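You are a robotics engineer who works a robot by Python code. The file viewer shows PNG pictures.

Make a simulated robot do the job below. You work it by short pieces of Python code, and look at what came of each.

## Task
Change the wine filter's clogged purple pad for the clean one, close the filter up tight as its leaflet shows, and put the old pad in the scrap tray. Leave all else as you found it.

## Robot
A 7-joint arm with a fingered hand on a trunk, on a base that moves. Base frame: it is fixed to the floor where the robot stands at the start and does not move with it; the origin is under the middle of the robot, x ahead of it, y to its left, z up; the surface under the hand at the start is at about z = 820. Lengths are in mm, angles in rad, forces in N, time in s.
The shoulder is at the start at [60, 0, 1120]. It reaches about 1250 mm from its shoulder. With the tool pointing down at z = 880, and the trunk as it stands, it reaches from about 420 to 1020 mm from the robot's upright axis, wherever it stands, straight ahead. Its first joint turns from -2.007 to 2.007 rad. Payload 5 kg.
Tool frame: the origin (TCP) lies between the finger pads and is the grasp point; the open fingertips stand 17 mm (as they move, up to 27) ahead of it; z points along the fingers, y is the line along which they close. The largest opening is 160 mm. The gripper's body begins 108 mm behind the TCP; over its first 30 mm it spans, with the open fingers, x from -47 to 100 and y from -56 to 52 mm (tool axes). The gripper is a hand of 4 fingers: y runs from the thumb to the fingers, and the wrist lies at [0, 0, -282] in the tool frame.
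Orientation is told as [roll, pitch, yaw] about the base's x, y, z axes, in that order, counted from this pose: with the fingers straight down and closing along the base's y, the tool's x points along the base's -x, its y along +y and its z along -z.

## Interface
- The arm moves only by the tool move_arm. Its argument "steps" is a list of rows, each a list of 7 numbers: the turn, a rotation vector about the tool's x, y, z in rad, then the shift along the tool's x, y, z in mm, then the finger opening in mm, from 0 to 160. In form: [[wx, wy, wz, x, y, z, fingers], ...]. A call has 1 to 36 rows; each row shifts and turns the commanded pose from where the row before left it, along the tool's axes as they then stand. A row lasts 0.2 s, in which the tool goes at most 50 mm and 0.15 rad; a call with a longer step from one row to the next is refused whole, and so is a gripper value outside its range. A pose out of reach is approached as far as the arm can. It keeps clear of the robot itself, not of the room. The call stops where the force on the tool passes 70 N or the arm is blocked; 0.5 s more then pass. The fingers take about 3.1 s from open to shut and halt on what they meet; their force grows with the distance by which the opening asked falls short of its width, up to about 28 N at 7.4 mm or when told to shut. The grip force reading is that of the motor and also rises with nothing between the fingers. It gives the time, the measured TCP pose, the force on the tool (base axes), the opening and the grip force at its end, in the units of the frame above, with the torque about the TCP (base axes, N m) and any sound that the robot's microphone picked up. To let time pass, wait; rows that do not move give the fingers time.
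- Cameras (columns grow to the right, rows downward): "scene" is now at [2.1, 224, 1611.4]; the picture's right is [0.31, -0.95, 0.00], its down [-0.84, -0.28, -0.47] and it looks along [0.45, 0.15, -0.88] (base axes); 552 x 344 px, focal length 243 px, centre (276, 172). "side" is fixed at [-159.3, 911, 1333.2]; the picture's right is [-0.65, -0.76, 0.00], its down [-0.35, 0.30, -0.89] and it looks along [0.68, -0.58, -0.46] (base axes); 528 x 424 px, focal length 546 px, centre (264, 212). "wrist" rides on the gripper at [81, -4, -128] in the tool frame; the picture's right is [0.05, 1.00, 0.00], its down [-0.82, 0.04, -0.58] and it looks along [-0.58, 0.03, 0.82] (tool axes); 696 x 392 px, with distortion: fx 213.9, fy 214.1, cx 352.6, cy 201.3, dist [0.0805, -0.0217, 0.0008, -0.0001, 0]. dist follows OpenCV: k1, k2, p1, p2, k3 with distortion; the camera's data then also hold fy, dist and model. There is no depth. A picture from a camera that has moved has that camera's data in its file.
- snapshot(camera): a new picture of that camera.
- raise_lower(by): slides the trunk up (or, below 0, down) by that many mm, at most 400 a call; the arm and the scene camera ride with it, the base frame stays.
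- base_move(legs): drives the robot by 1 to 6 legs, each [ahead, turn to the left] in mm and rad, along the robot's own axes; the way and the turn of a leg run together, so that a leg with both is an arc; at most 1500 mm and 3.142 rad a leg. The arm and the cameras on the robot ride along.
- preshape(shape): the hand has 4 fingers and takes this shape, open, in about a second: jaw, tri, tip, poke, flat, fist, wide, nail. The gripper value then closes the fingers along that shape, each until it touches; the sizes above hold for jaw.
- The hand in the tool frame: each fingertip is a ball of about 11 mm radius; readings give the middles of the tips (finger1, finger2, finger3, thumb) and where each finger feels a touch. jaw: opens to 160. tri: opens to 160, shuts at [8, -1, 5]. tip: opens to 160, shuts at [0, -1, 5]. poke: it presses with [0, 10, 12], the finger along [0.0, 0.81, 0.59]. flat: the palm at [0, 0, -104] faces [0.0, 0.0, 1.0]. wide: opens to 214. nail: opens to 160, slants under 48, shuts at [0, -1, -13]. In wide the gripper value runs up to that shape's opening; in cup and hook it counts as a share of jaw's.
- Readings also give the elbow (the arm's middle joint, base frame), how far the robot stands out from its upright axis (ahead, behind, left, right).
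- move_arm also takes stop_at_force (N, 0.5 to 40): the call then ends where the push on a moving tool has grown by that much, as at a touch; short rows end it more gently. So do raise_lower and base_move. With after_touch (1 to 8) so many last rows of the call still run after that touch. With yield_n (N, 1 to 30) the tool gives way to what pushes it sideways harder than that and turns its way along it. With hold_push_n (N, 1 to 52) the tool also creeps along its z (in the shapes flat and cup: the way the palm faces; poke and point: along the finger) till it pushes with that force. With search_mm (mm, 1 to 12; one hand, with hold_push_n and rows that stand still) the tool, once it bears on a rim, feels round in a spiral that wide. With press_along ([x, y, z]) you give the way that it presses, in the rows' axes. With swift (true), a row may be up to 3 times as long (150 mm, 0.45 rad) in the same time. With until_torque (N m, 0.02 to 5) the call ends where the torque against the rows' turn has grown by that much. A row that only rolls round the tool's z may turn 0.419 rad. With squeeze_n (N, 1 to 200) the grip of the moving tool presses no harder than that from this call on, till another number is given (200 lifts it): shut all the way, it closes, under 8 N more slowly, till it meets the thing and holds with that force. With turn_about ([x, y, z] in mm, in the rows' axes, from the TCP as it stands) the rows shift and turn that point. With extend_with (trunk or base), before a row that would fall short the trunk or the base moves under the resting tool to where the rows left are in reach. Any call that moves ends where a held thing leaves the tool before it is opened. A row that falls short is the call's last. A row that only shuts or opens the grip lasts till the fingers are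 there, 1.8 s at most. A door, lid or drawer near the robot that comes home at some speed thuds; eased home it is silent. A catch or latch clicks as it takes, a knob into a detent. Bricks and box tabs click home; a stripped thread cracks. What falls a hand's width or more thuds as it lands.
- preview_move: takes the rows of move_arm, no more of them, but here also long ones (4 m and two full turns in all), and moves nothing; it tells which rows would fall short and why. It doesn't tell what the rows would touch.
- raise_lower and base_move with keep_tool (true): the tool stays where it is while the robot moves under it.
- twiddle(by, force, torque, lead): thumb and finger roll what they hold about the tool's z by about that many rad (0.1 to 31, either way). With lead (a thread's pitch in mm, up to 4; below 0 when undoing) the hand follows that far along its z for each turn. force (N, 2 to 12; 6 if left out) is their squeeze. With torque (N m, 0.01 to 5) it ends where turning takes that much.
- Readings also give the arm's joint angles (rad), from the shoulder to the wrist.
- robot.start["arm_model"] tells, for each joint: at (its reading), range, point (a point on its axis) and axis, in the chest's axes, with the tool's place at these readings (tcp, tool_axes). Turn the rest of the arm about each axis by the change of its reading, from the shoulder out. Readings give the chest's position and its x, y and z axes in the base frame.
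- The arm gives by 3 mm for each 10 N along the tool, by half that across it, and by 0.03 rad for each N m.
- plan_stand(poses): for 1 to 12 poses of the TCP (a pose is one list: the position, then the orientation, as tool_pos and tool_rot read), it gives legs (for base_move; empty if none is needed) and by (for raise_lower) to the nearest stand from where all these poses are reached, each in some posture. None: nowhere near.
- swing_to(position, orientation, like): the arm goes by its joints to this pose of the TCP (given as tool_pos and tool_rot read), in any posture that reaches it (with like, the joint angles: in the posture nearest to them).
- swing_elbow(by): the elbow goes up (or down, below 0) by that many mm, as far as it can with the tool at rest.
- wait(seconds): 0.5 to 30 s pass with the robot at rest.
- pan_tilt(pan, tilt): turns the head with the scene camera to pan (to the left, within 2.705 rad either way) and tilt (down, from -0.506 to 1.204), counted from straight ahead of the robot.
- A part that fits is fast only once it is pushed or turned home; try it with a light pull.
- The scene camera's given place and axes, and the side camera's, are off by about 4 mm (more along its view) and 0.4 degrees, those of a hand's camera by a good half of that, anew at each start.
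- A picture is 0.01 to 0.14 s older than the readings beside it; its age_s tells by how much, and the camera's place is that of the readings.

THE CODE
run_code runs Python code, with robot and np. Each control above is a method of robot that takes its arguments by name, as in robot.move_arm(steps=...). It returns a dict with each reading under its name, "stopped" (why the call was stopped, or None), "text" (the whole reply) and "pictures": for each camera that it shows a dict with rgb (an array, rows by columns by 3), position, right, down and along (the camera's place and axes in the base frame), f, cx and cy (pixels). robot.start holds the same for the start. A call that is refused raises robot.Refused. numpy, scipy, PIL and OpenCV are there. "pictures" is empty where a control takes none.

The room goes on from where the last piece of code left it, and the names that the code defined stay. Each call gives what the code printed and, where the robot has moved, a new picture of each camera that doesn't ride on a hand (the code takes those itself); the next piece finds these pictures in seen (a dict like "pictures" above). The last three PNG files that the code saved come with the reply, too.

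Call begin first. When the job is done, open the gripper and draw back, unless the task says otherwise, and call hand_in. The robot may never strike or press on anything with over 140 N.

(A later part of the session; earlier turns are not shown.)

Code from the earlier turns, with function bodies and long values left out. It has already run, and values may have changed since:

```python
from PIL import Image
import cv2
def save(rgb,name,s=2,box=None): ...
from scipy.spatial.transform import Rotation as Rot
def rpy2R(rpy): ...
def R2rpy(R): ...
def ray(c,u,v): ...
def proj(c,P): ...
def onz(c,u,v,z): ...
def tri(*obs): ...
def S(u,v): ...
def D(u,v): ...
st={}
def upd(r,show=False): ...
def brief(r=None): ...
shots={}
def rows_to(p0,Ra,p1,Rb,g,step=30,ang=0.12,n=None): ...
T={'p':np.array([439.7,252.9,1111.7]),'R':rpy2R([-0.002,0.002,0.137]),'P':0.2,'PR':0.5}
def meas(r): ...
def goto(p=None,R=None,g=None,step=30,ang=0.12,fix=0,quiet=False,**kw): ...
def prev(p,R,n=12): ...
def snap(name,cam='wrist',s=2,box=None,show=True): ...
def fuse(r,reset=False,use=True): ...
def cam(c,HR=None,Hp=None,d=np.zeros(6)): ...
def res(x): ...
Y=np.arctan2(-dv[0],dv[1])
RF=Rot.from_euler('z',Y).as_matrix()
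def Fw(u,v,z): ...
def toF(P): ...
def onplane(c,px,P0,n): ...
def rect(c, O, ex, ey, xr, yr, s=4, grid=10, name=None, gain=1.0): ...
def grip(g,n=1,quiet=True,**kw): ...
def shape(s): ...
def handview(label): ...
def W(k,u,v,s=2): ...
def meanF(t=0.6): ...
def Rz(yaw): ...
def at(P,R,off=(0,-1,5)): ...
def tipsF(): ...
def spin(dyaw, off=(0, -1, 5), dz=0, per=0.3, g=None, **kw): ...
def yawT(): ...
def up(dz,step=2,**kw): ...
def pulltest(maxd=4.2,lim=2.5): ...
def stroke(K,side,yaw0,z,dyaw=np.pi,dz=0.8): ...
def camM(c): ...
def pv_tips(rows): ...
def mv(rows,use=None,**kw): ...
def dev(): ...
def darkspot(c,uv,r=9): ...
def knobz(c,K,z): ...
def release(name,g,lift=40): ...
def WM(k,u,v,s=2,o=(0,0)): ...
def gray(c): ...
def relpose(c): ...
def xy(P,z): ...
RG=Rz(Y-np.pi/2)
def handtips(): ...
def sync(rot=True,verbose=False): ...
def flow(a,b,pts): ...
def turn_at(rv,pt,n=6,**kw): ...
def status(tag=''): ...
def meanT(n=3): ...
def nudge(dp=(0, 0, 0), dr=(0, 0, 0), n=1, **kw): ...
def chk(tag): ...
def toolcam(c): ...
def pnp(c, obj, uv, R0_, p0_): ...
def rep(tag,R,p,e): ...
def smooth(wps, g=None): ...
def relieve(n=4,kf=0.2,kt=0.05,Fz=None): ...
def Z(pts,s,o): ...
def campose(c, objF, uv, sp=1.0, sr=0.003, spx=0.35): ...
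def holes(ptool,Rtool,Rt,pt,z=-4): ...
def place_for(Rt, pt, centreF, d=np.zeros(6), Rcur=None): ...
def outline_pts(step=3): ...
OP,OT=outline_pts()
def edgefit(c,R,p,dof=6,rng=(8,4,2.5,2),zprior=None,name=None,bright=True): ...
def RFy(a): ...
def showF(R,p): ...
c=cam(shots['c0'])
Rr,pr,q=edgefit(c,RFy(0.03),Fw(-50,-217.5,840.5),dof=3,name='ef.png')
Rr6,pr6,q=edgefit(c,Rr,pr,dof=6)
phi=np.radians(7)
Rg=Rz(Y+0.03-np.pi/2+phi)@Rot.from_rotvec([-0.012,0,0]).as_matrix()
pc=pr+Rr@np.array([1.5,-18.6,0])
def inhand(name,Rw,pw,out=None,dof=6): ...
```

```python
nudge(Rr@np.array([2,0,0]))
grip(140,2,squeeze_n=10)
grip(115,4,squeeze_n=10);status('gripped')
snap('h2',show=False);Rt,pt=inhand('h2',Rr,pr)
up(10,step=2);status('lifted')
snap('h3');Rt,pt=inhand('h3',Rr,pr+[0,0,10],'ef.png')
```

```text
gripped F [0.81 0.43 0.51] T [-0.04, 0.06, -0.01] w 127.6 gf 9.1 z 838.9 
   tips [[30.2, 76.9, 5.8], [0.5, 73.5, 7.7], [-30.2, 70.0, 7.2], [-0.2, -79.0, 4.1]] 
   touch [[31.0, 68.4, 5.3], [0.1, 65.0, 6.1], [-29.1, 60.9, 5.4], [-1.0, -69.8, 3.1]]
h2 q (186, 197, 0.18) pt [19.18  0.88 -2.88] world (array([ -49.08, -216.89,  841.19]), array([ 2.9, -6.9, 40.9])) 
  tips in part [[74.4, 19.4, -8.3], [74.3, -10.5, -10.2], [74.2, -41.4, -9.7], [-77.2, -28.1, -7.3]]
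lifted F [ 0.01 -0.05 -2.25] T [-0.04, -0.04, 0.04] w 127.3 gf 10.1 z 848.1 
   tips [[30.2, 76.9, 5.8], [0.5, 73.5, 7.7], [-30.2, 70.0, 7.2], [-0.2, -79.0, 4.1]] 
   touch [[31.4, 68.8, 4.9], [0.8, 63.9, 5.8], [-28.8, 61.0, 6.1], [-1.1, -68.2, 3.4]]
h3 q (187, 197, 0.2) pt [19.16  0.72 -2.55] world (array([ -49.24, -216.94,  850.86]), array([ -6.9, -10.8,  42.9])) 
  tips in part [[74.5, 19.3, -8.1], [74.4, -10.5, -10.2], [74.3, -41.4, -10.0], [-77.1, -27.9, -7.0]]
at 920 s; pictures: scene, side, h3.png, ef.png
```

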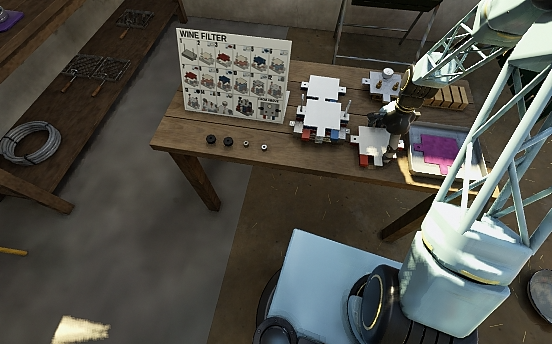

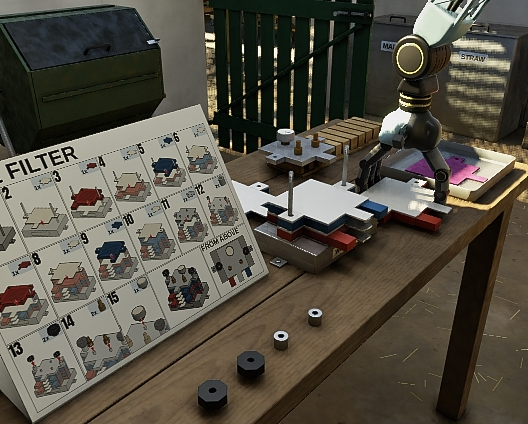

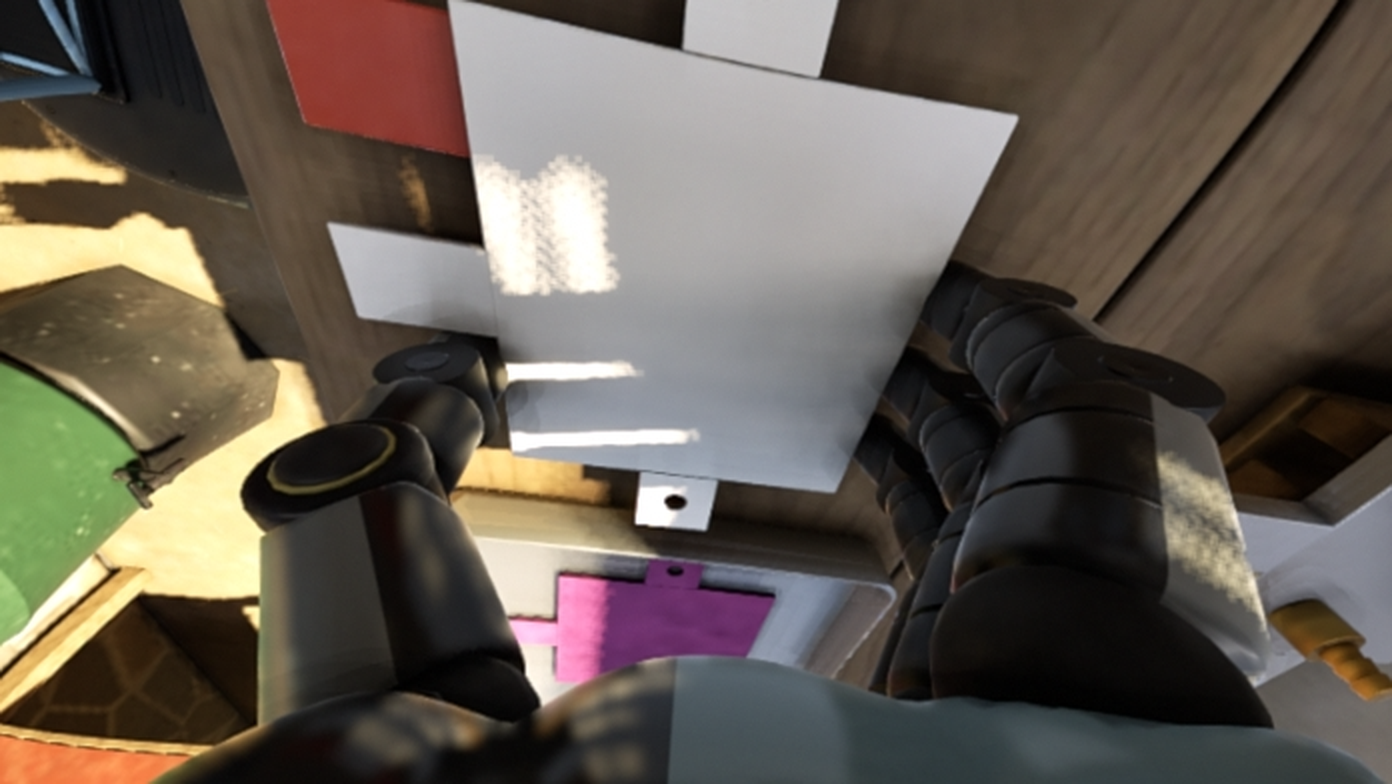

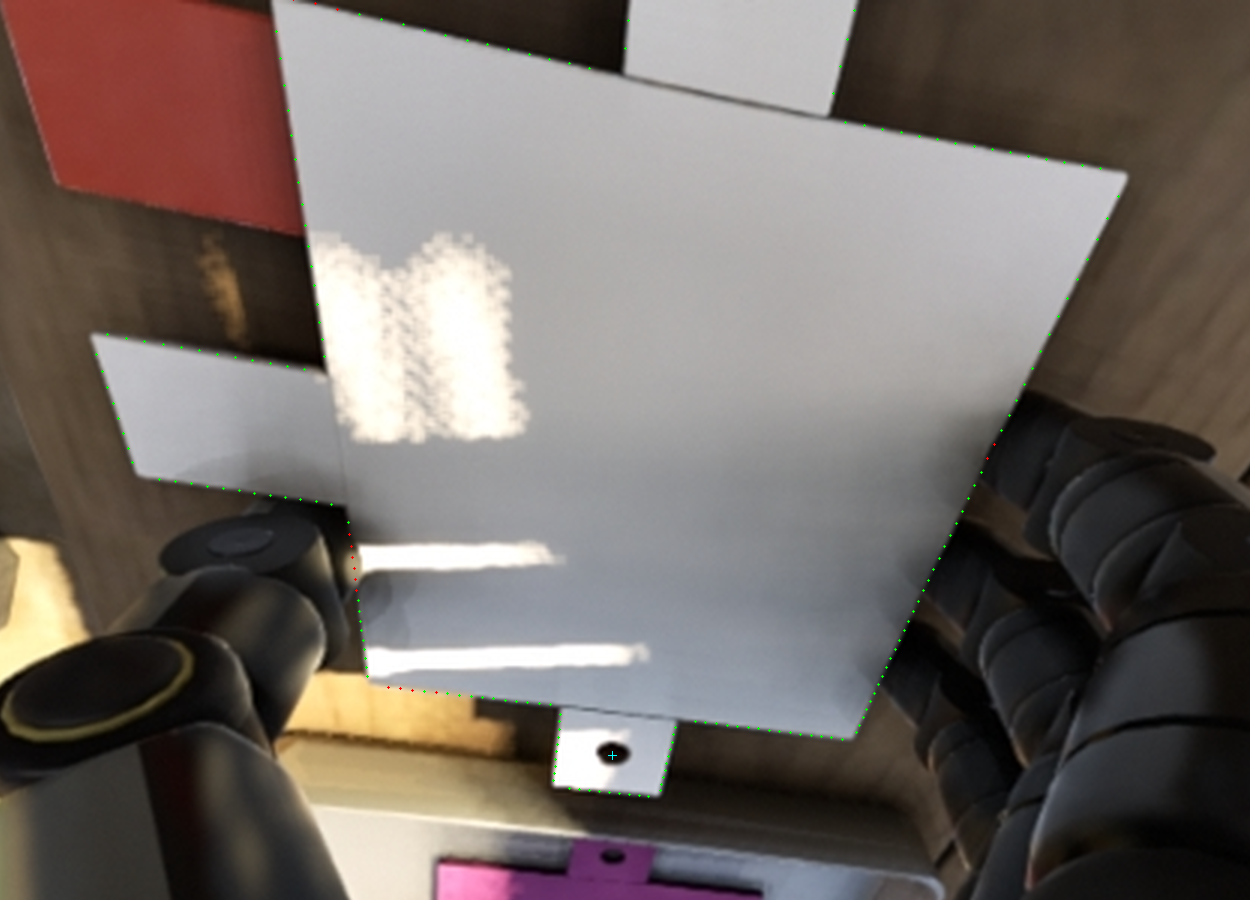

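```python
def partview(name,Rt,pt,z=-4,xr=(-115,-50),yr=(20,80),s=10):
    c=toolcam(shots[name]);return rect(c,pt+Rt[:,2]*z,Rt[:,0],Rt[:,1],xr,yr,s=s,grid=10)
c0=shots['c0'];Rt0=c0['TR'].T@Rr6;pt0=c0['TR'].T@(pr6-c0['Tp'])
Rt1,pt1=inhand('h1',Rr,pr)
ims=[partview('c0',Rt0,pt0),partview('h1',Rt1,pt1),partview('h3',Rt,pt)]
Image.fromarray(np.hstack(ims)).save('cmp.png')
```

```text
h1 q (192, 199, 0.16) pt [18.19  2.85 -3.58] world (array([ -48.99, -217.64,  841.91]), array([ 2.3, -2.3, 24.9])) 
  tips in part [[72.0, 21.3, -8.7], [72.4, -8.6, -10.6], [72.8, -39.5, -10.1], [-78.8, -28.6, -8.4]]
at 920 s; pictures: cmp.png
```

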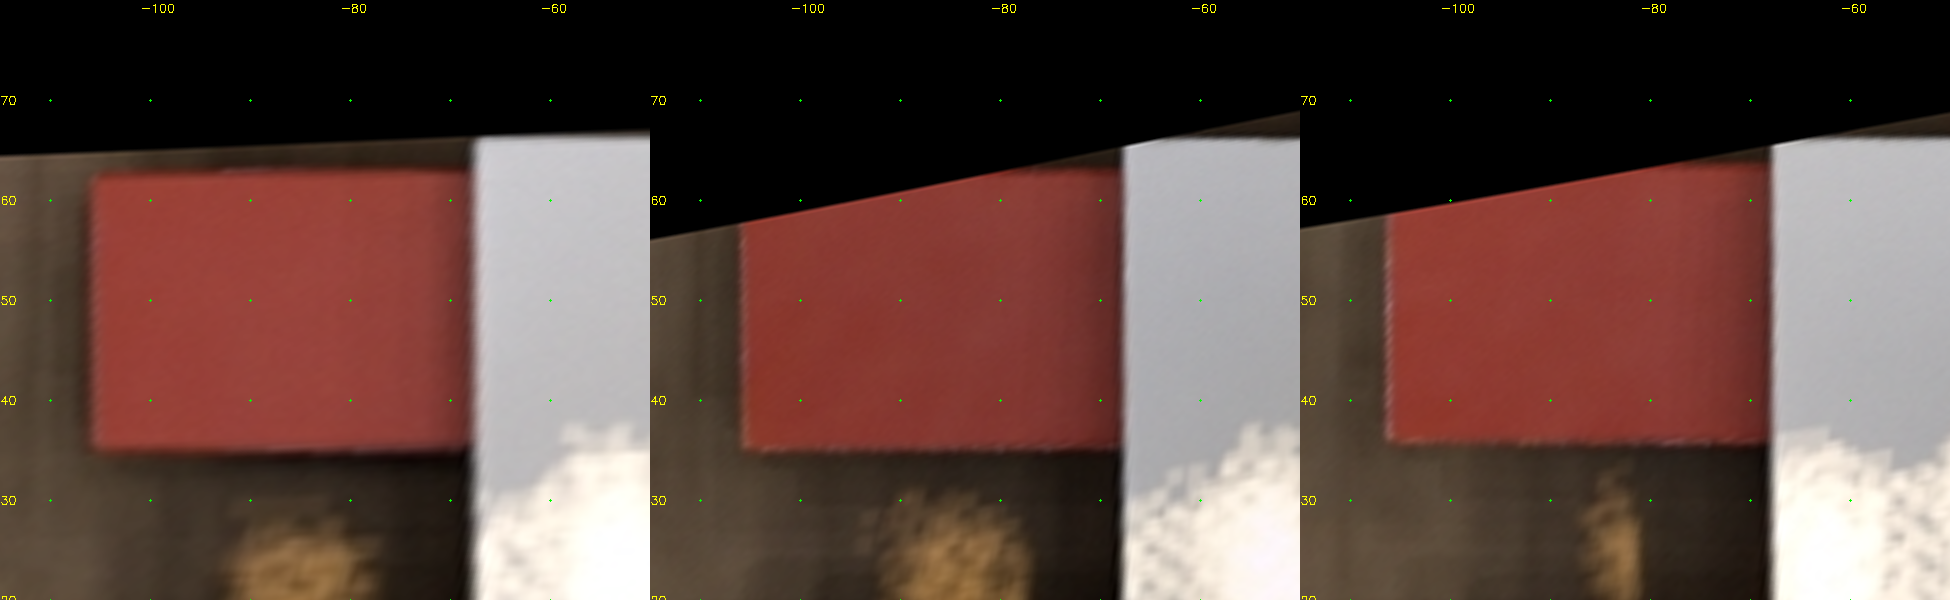

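```python
pA,RA=place_for(Rt,pt,(-0.3,-0.2,1035))
print(toF(pA))
goto(xy(T['p'],900),step=10,quiet=True)
smooth_rows=smooth([(xy(T['p'],1035),T['R'],10),(pA,RA,16)])
print(type(smooth_rows))
if isinstance(smooth_rows,list): mv(smooth_rows)
sync(verbose=True)
goto(pA,RA,quiet=True);status('over')
snap('h4');Rt,pt=inhand('h4',RF,Fw(-0.3,-0.2,1035))
```

```text
[   1.08  -19.3  1032.29]
<class 'list'>
sync dp [-0.35 -0.02 -0.03] dr [-0.15  0.5   0.53] res 0.2
over F [-0.05 -0.06 -1.64] T [-0.04, -0.04, 0.01] w 125.9 gf 10.0 z 1032.9 
   tips [[30.5, 75.4, 5.4], [0.2, 71.8, 6.6], [-30.2, 70.0, 7.2], [-0.1, -79.1, 3.7]] 
   touch [[30.4, 67.2, 4.8], [1.7, 64.1, 6.5], [-28.6, 59.1, 5.8], [-1.2, -68.5, 2.4]]
h4 q (150, 164, 0.19) pt [19.08  0.14 -2.88] world (array([  -0.86,   -0.35, 1035.33]), array([-3.5,  3.2,  4. ])) 
  tips in part [[73.7, 19.4, -7.7], [73.3, -11.1, -9.3], [74.7, -41.5, -10.2], [-76.8, -27.3, -7.3]]
at 928 s; pictures: scene, side, h4.png
```

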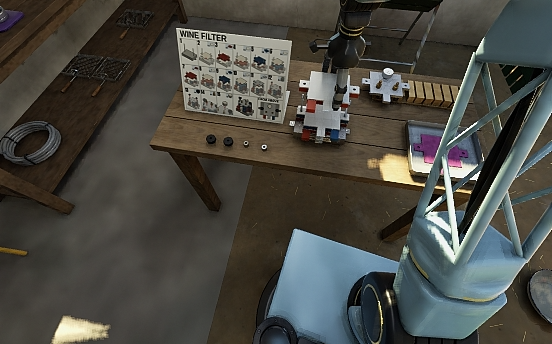

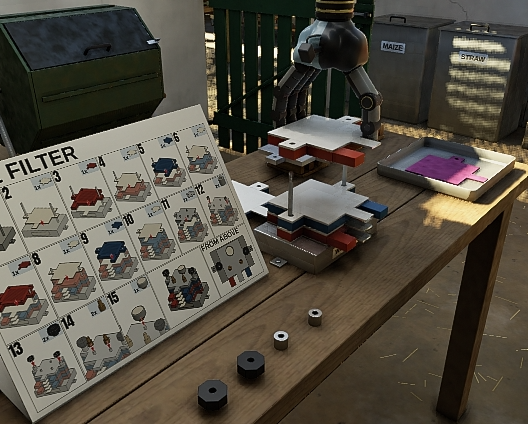

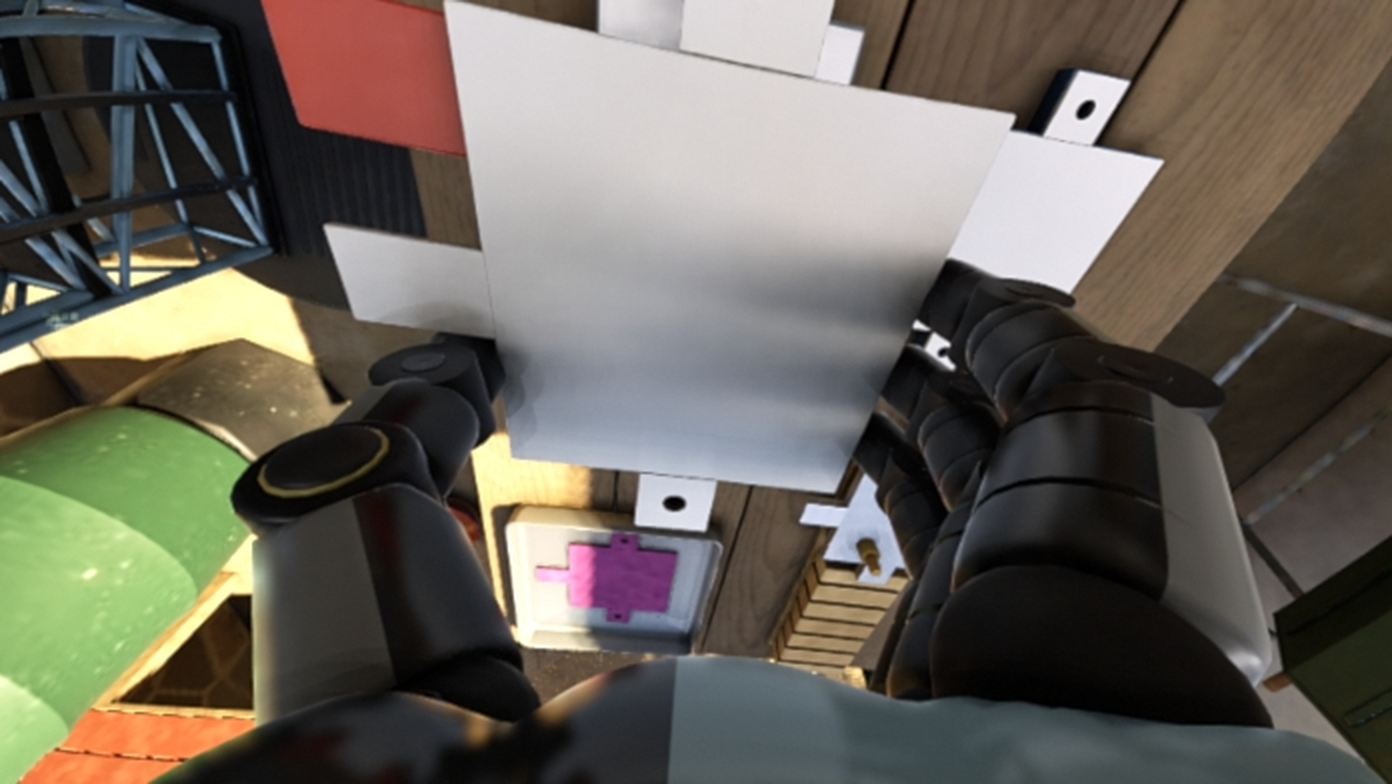

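```python
pA,RA=place_for(Rt,pt,(-0.3,-0.2,1010))
goto(pA,RA,step=5,quiet=True,stop_at_force=2.5);status('hover')
snap('h5',s=3,box=(200,0,620,200));Rt,pt=inhand('h5',RF,Fw(-0.3,-0.2,1010))
snap('h5s','side',s=8,box=(255,125,385,225))
for n in ['red_on','blue_on','e8','e9','e10']:
    c=shots[n];print(n,toF(c['Tp']),R2rpy(c['TR']).round(3),toF(c['mp']),c['rgb'].shape)
print(globals().get('d'))
print(toF(T['p']),toF(st['p']))
```

```text
hover F [ 0.12 -0.11 -2.23] T [-0.04, -0.03, 0.0] w 125.9 gf 10.1 z 1006.0 
   tips [[30.5, 75.4, 5.4], [0.2, 71.8, 6.6], [-30.2, 70.0, 7.2], [-0.1, -79.1, 3.7]] 
   touch [[31.1, 67.5, 4.8], [0.8, 63.6, 6.4], [-28.6, 60.5, 5.8], [-0.8, -68.7, 1.9]]
h5 q (152, 162, 0.18) pt [19.09  0.12 -2.87] world (array([  -0.32,   -0.19, 1009.98]), array([-1.2, -0.3,  0.5])) 
  tips in part [[73.7, 19.3, -7.7], [73.3, -11.2, -9.3], [74.7, -41.6, -10.3], [-76.8, -27.3, -7.2]]
red_on [  1.8  -11.84 926.  ] [ 0.01  0.   -1.24] [  1.69 -11.28 924.9 ] (392, 696, 3)
blue_on [  2.17  13.25 945.42] [ 0.01  0.   -1.58] [  3.19  14.28 945.9 ] (392, 696, 3)
e8 [ -48.   -0. 1000.] [ 0.   -0.17  0.25] [-47.67   0.05 998.8 ] (392, 696, 3)
e9 [-51.86   0.2  990.46] [-0.02 -0.21  0.25] [-50.62   0.6  989.4 ] (392, 696, 3)
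e10 [-51.86   0.2  976.46] [-0.02 -0.21  0.25] [-51.33  -0.71 975.3 ] (392, 696, 3)
[ 0.69 -0.47 -1.24 -0.    0.   -0.  ]
[   1.58  -19.16 1006.9 ] [   4.21  -19.44 1006.  ]
at 930 s; pictures: scene, side, h5.png, h5s.png
```

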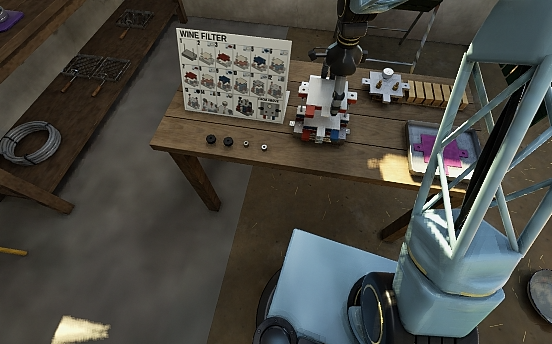

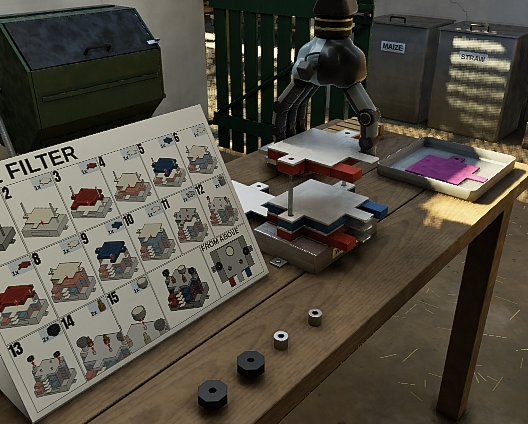

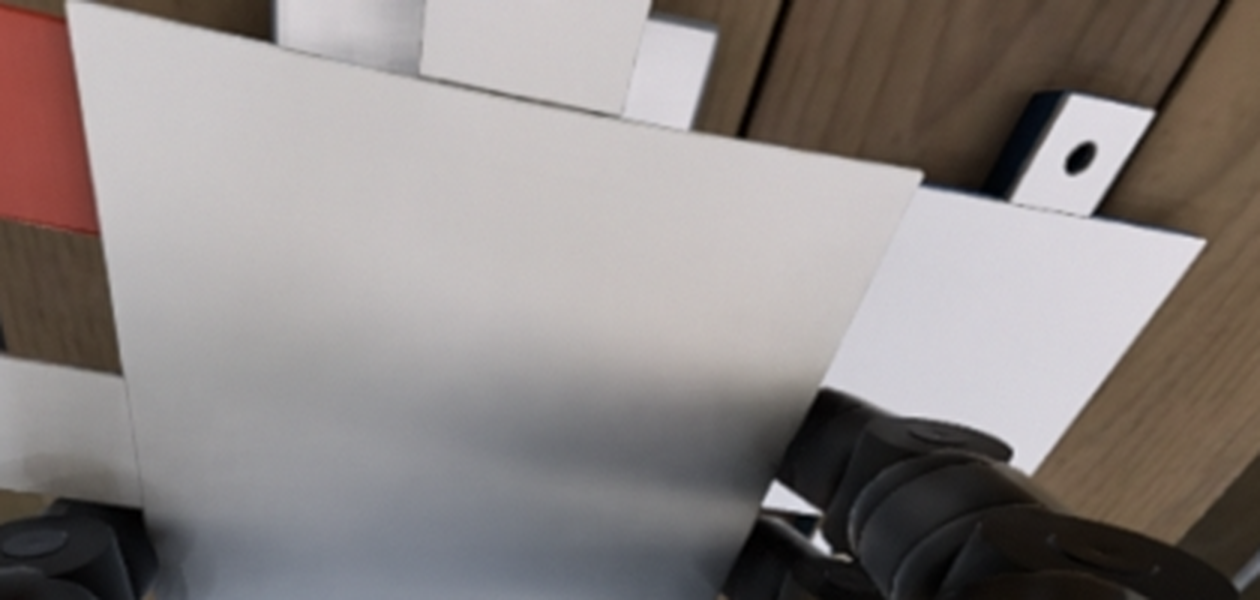

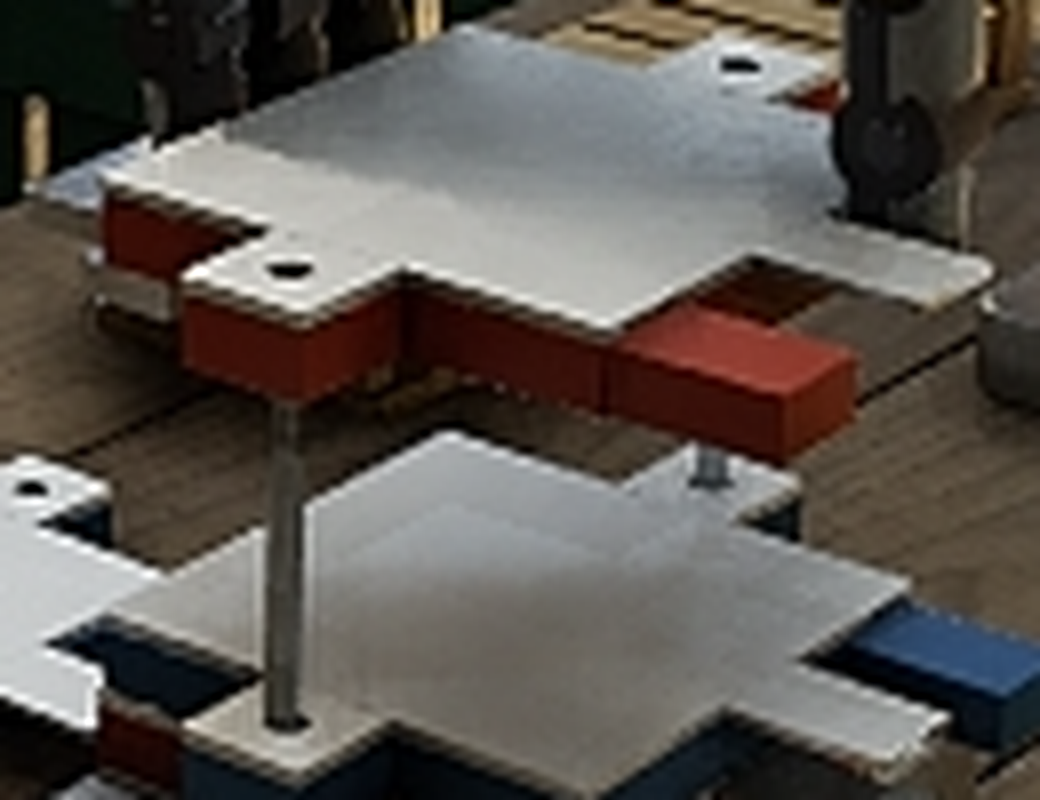

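```python
cs=shots['h5s']
for v in (82.6,-83):
    for z in (901,985,1010):
        print(v,z,proj(cs,Fw(-0.3,v,z))[0].round(2))
print('obs holes',darkspot(cs,(290.75,158.1),r=4),darkspot(cs,(347,132.6),r=4))
print('jac',(proj(cs,Fw(1,83,1000))-proj(cs,Fw(0,83,1000))),(proj(cs,Fw(0,84,1000))-proj(cs,Fw(0,83,1000))),(proj(cs,Fw(0,83,1001))-proj(cs,Fw(0,83,1000))))
# rod centre lines from an earlier empty-rods picture
c=cam(shots['h5']);print('base corner pred',proj(c,Fw(70,100,857)),'obs',Z([(717,30)],3,(200,0)))
def sidefit(c,R,p,dof=6,name=None):
    return edgefit(c,R,p,dof=dof,rng=(3,2,1.5,1.5))
Ra,pa,q=sidefit(cs,RF,Fw(-0.3,-0.2,1010));print(showF(Ra,pa),q)
Rb,pb,q=sidefit(cs,RF,Fw(-0.3,-0.2,901));print(showF(Rb,pb),q)
S_=10;box=(255,120,395,235)
im=np.array(Image.fromarray(cs['rgb']).crop(box).resize(((box[2]-box[0])*S_,(box[3]-box[1])*S_),Image.BICUBIC))
for z in (1010,901):
    for a,b in (proj(cs,OP@RF.T+Fw(-0.3,-0.2,z))+.5-box[:2])*S_: cv2.circle(im,(int(a),int(b)),1,(0,255,0),-1)
    for v in (82.6,-83):
        a,b=(proj(cs,Fw(-0.3,v,z))[0]+.5-box[:2])*S_;cv2.drawMarker(im,(int(a),int(b)),(0,255,255),0,9)
Image.fromarray(im).save('so.png')
```

```text
82.6 901 [290.44 215.17]
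82.6 985 [291.58 169.77]
82.6 1010 [291.93 155.5 ]
-83 901 [344.35 184.95]
-83 985 [347.42 143.42]
-83 1010 [348.37 130.44]
obs holes [290.83 158.42] [346.84 132.58]
jac [[-0.48 -0.15]] [[-0.38  0.17]] [[ 0.01 -0.57]]
base corner pred [[439.43   9.81]] obs [[438.5   9.5]]
(array([  -4.76,    9.09, 1008.93]), array([-4.8,  1.3, -3.5])) (177, 201, 0.21)
(array([ -3.64,   6.09, 904.58]), array([ 1.8, -5.2, 10.8])) (189, 216, 0.22)
at 930 s; pictures: so.png
```

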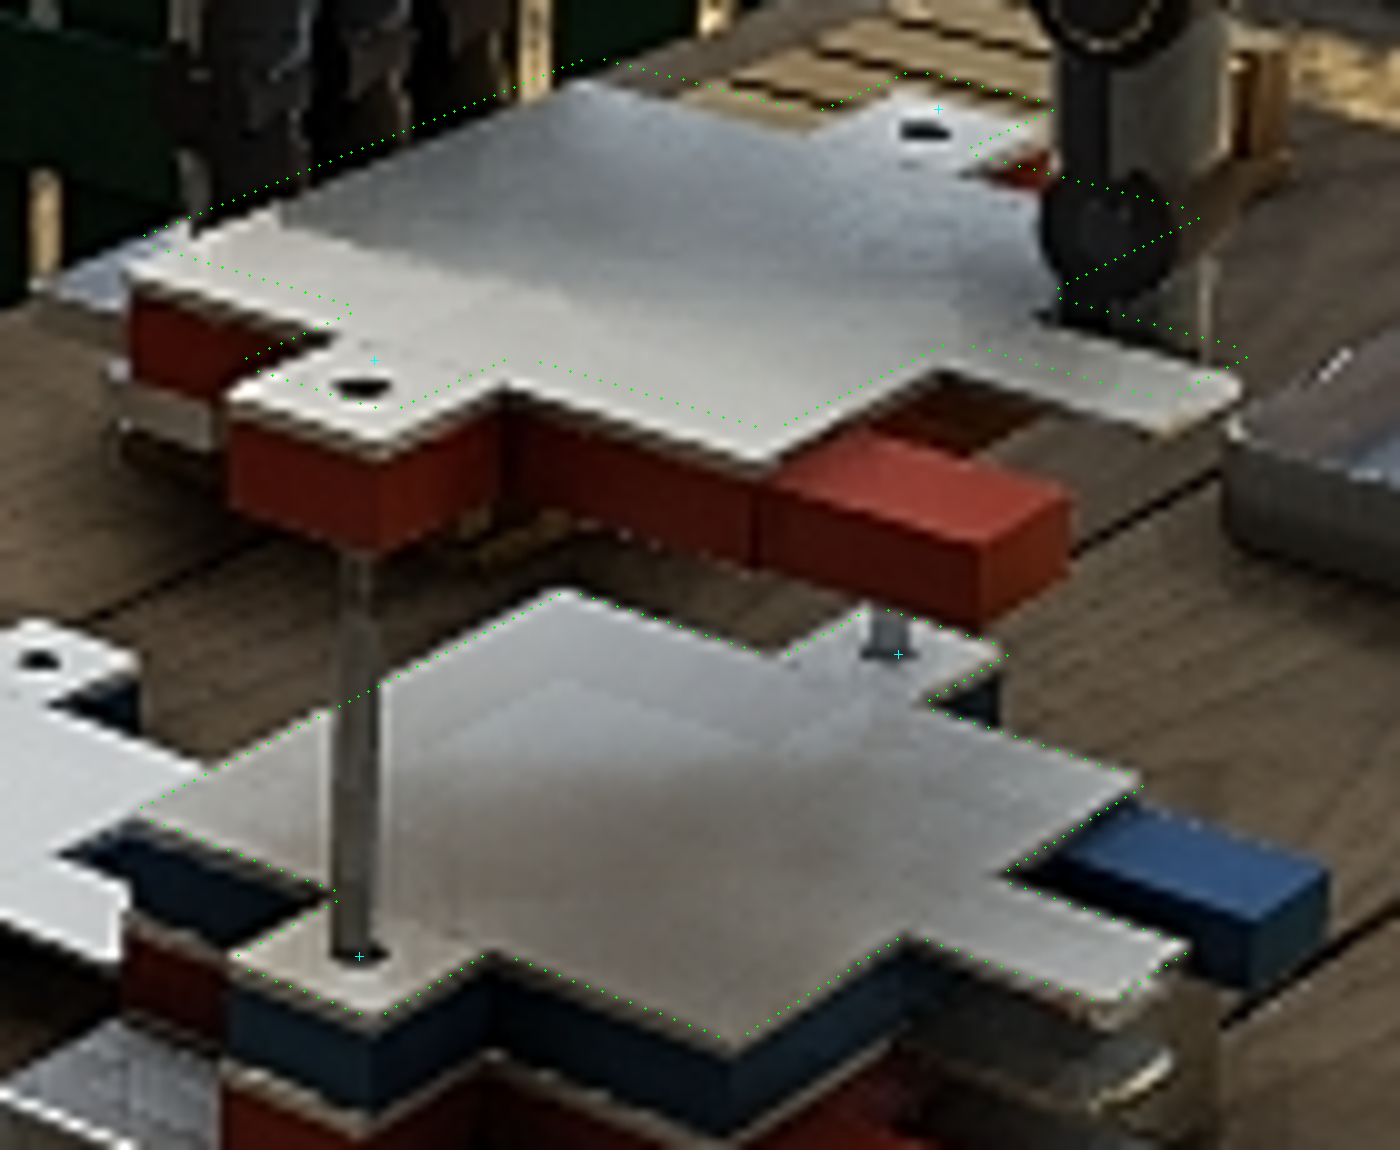

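```python
ss=[n for n,c in shots.items() if c['rgb'].shape[0]==424];print(ss)
for n in ss: print(n,toF(shots[n]['Tp']))
up(25,step=5)
c2=snap('h6s','side',show=False)
def ov(cs,pts,box=(270,120,370,230),S_=10):
    im=np.array(Image.fromarray(cs['rgb']).crop(box).resize(((box[2]-box[0])*S_,(box[3]-box[1])*S_),Image.BICUBIC))
    for P in pts:
        a,b=(proj(cs,P)[0]+.5-box[:2])*S_;cv2.drawMarker(im,(int(a),int(b)),(0,255,255),0,9)
    return im
Image.fromarray(ov(c2,[Fw(-0.3,v,z) for v in (82.6,-83) for z in (901,985,1035)],box=(270,105,370,230))).save('so.png')
print(darkspot(c2,(291.2,144),r=4),proj(c2,Fw(-0.3,82.6,1035)))
```

```text
['s2', 'h5s']
s2 [-50.96   0.56 927.53]
h5s [   1.58  -19.16 1006.9 ]
[292.72 143.51] [[292.3  140.86]]
at 931 s; pictures: scene, side, so.png
```

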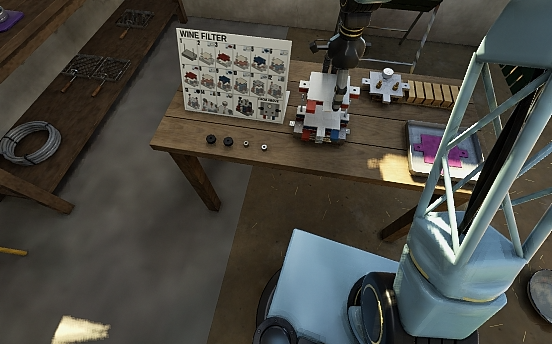

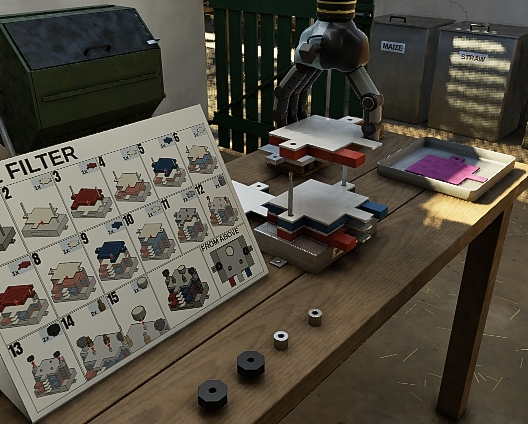

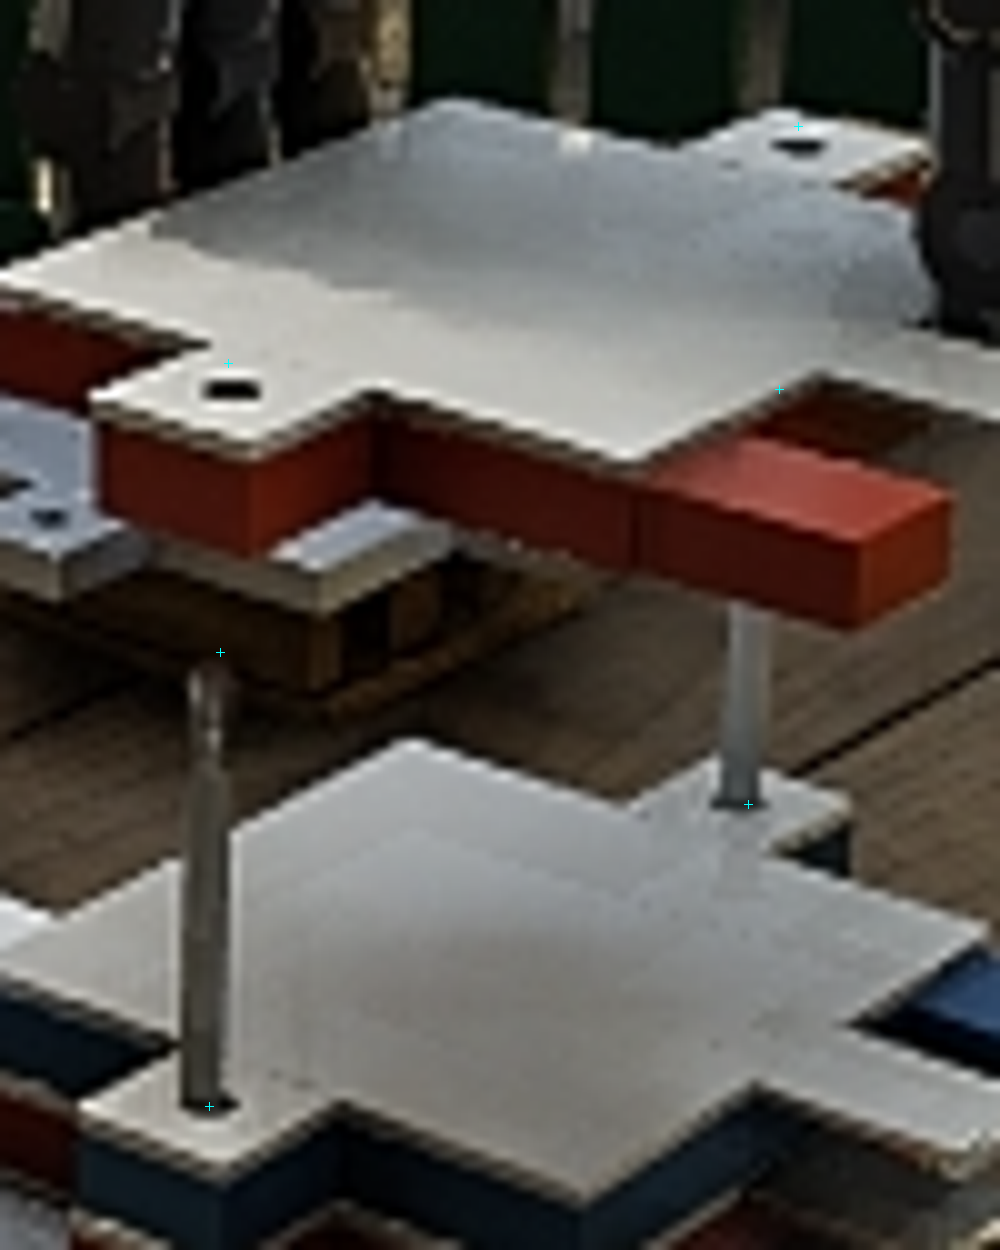

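```python
def sidecheck(z,show=False,name='sc'):
    cs=snap(name,'side',show=False);out=[]
    for v,off in ((82.6,(-1.15,1.8)),(-83,(-1.1,1.8))):
        p=proj(cs,Fw(-0.3,v,z))[0]+off;o=darkspot(cs,p,r=4);out.append((o-p).round(2).tolist())
    return out
goto(pA,RA,step=4,quiet=True,stop_at_force=2.5)
print('side',sidecheck(1010),toF(st['p'])-toF(T['p']))
ref=snap('h7',show=False);F0=meanF();print(F0)
def descend(n,dz=2,lim=1.3,zpart=None):
    for i in range(n):
        r=up(-dz,step=2,stop_at_force=2.5);F=meanF(0.5);c=snap('dd',show=False)
        Rt2,pt2,q=edgefit(toolcam(c),Rt,pt,dof=6,rng=(4,2.5,2))
        zt=(T['p']+T['R']@pt)[2]
        print(round(zt,1),'F',(F-F0).round(2),'T',st['r']['wrist_torque'],'dp',(pt2-pt).round(2),'dr',(Rot.from_matrix(Rt.T@Rt2).as_rotvec()*1000).round(0),r['stopped'])
        if r['stopped'] or (F-F0)[2]>lim: break
descend(6)
print('side',sidecheck((T['p']+T['R']@pt)[2]))
snap('h8s','side',s=8,box=(255,125,385,225));
```

```text
side [[0.31, 1.19], [1.24, -4.02]] [ 0.92  1.08 -0.1 ]
[-0.26  0.01 -2.12]
1008.0 F [ 0.22 -0.21 -0.33] T [-0.03, -0.02, 0.01] dp [0.03 0.19 0.01] dr [-8. -3.  1.] None
1006.0 F [0.04 0.48 0.05] T [-0.06, -0.03, 0.01] dp [0.03 0.2  0.  ] dr [-8. -3.  1.] None
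1004.0 F [ 0.3   0.34 -0.35] T [-0.06, -0.03, 0.04] dp [ 0.02  0.21 -0.  ] dr [-8. -3.  1.] None
1002.0 F [0.41 0.07 0.16] T [-0.08, -0.01, -0.04] dp [0.03 0.19 0.01] dr [-8. -3.  1.] None
1000.0 F [ 0.22 -0.17  0.25] T [-0.04, -0.01, -0.03] dp [ 0.02  0.21 -0.01] dr [-8. -3.  1.] None
998.0 F [0.31 0.01 0.02] T [-0.03, -0.06, -0.04] dp [0.03 0.19 0.01] dr [-9. -3.  1.] None
side [[0.06, 1.28], [-0.27, -0.01]]
at 941 s; pictures: scene, side, h8s.png
```

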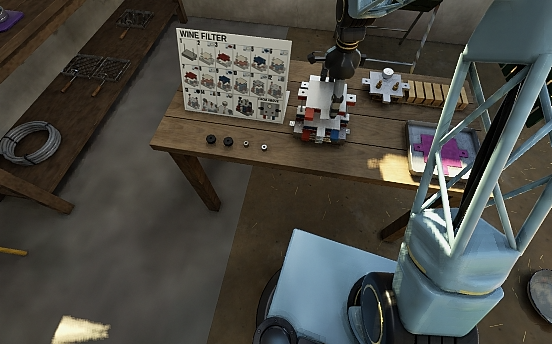

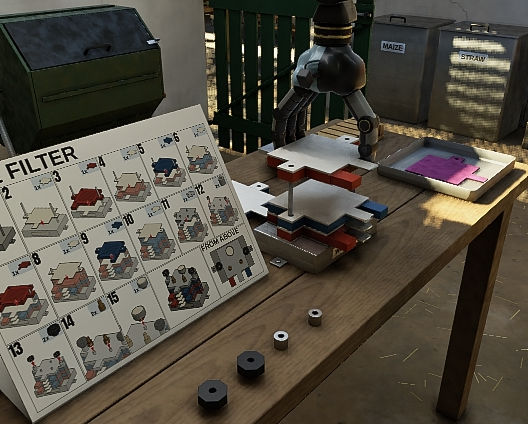

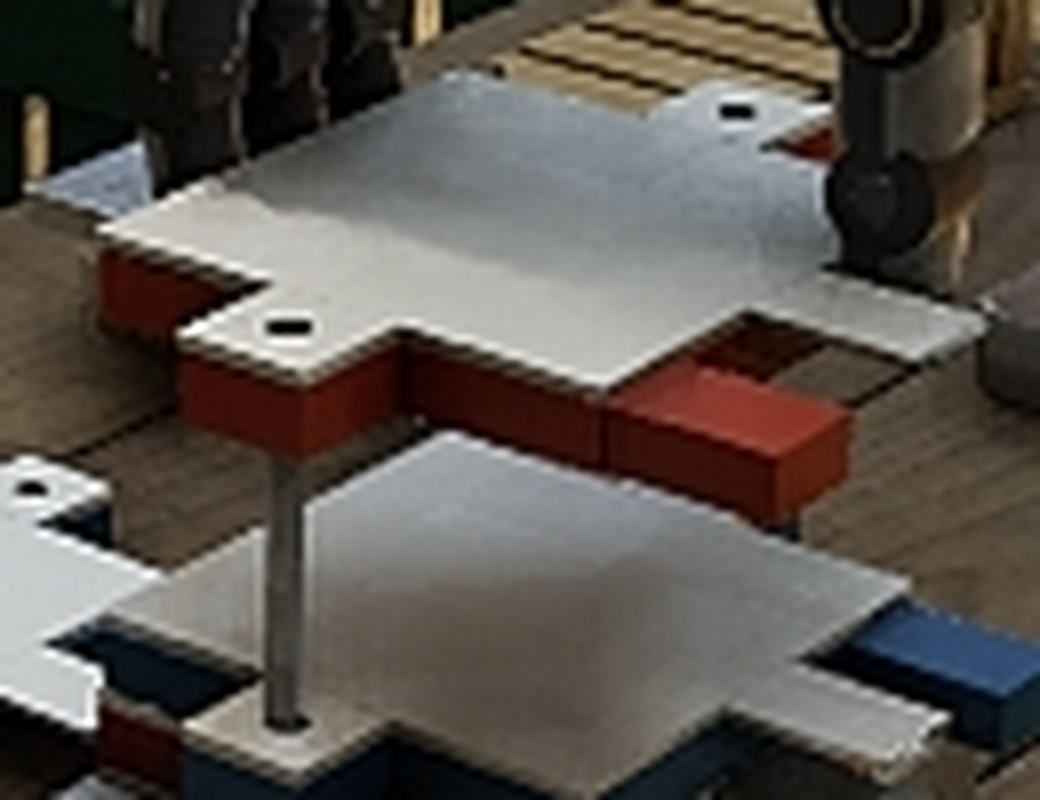

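```python
descend(9,dz=2.5)
snap('h8s','side',s=8,box=(255,135,385,235));snap('h9')
```

```text
995.5 F [ 0.17  0.2  -0.34] T [-0.02, -0.03, -0.03] dp [0.03 0.19 0.02] dr [-9. -3.  2.] None
993.0 F [ 0.54 -0.35 -0.05] T [-0.07, -0.02, 0.04] dp [0.03 0.2  0.  ] dr [-8. -3.  2.] None
990.5 F [ 0.43  0.34 -0.2 ] T [-0.02, -0.01, -0.03] dp [ 0.02  0.23 -0.01] dr [-6. -3.  2.] None
988.0 F [ 0.59 -0.09 -0.29] T [-0.04, 0.02, -0.02] dp [0.02 0.24 0.  ] dr [-7. -3.  2.] None
985.5 F [ 0.06 -0.01  0.04] T [-0.01, -0.02, 0.01] dp [0.03 0.24 0.01] dr [-7. -3.  2.] None
983.0 F [ 0.36 -0.24 -0.28] T [-0.04, -0.03, -0.01] dp [0.05 0.22 0.07] dr [-9. -3.  2.] None
980.5 F [ 0.48 -0.1  -0.15] T [-0.04, -0.01, -0.01] dp [0.05 0.26 0.03] dr [-9. -3.  2.] None
978.0 F [ 0.3  -0.43 -0.52] T [0.0, -0.03, 0.03] dp [ 0.04  0.28 -0.01] dr [-8. -4.  2.] None
975.5 F [0.18 0.2  0.25] T [-0.03, -0.06, 0.01] dp [0.03 0.7  0.25] dr [-4. -8.  3.] None
at 952 s; pictures: scene, side, h8s.png, h9.png
```

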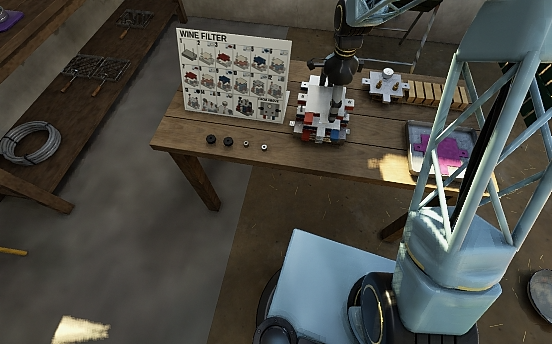

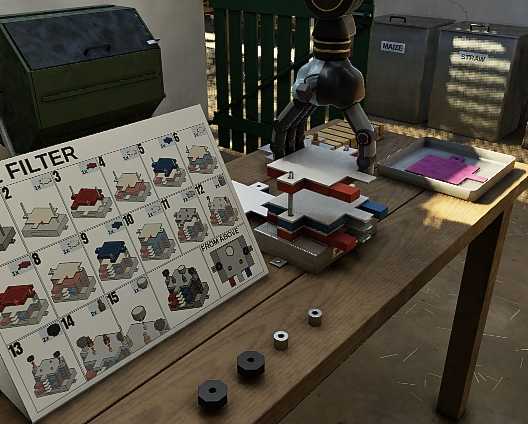

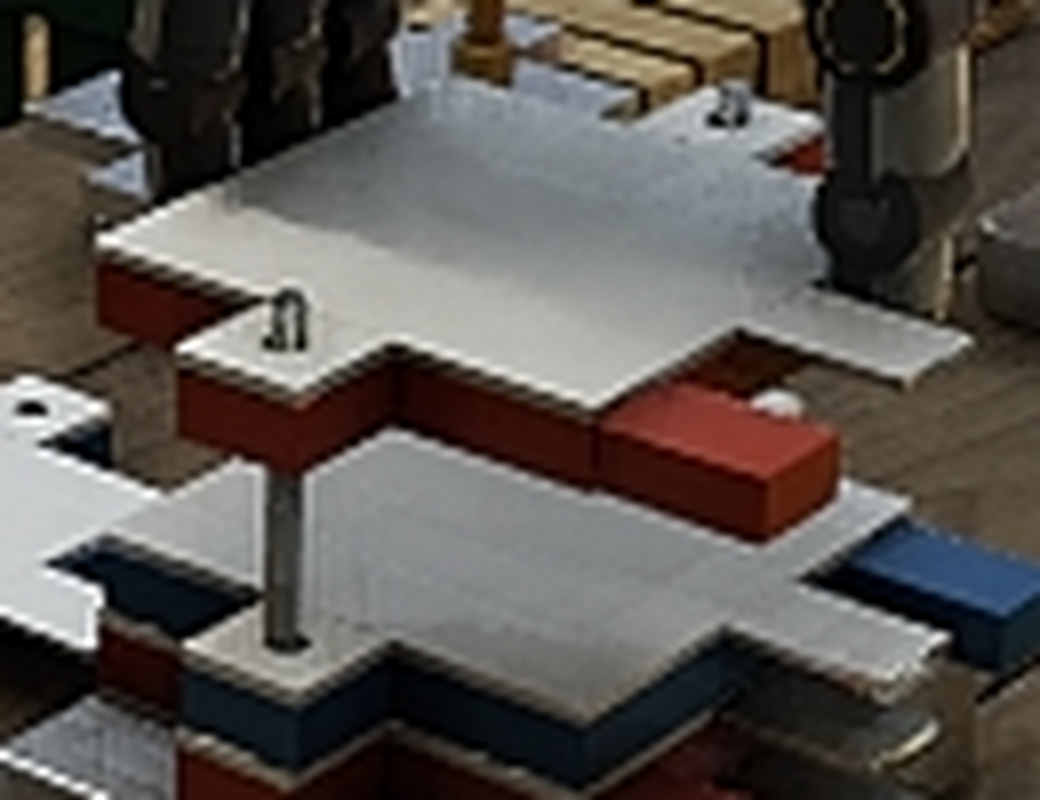

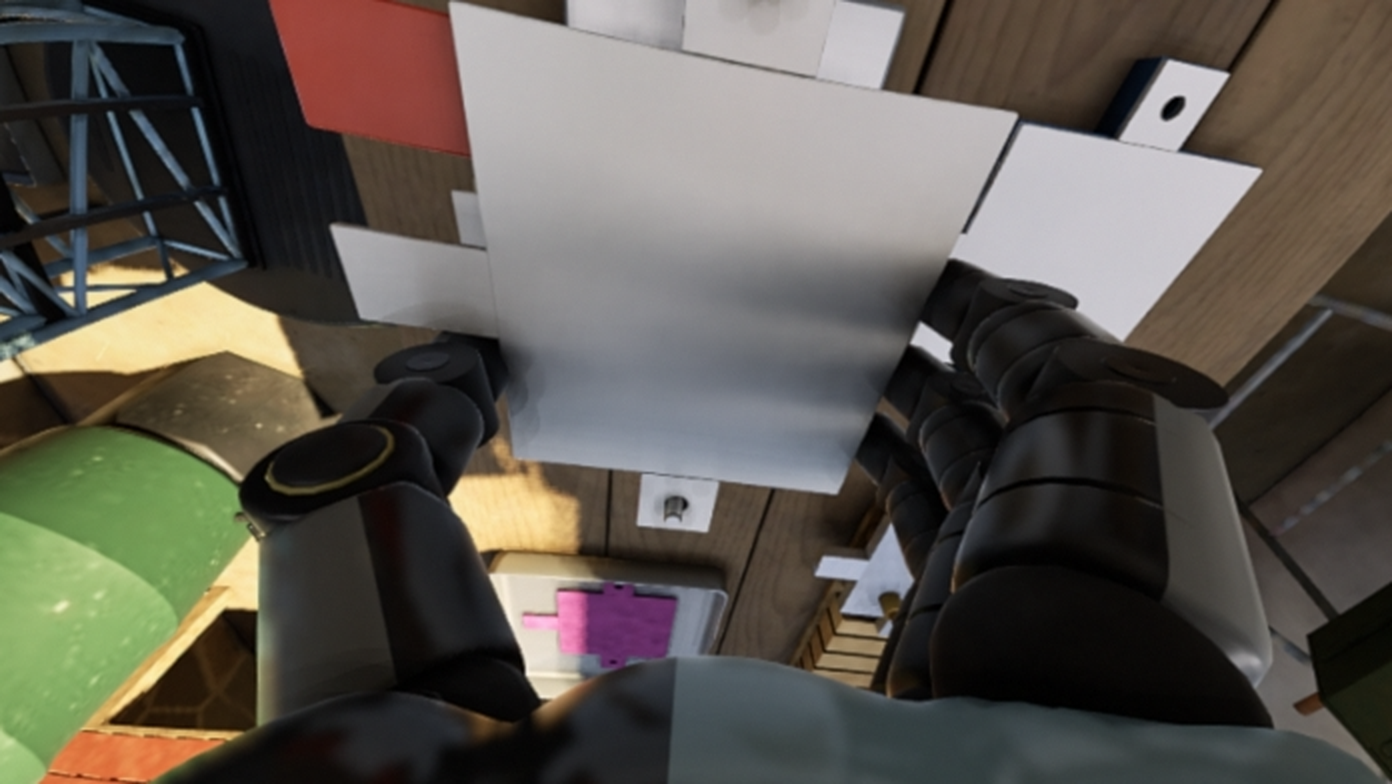

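```python
zt=lambda:(T['p']+T['R']@pt)[2]
r=up(930-zt(),step=3,stop_at_force=3);print(zt(),r['stopped'],meanF()-F0)
descend(8,dz=1.5,lim=1.5)
snap('h8s','side',s=8,box=(255,155,385,255));snap('h9')
```

```text
929.9999999999999 None [ 0.4  -0.36 -0.55]
928.5 F [ 1.11  0.11 -0.24] T [-0.06, -0.01, 0.0] dp [-0.02  0.81 -0.35] dr [-15. -17.   4.] None
927.0 F [ 0.51 -0.54  0.22] T [-0.04, -0.04, -0.03] dp [-0.12  0.74 -0.49] dr [-16. -17.   6.] None
925.5 F [0.88 0.48 0.13] T [-0.02, -0.05, 0.02] dp [ 0.12  0.87 -0.52] dr [ -9. -17.   4.] None
924.0 F [ 0.1 -0.2  0.3] T [0.02, -0.04, 0.01] dp [ 0.12  0.78 -0.64] dr [ -1. -16.   6.] None
922.5 F [ 0.66 -0.21  2.36] T [0.05, -0.04, -0.04] dp [ 0.11  0.86 -0.73] dr [  2. -16.   4.] None
at 962 s; pictures: scene, side, h8s.png, h9.png
```

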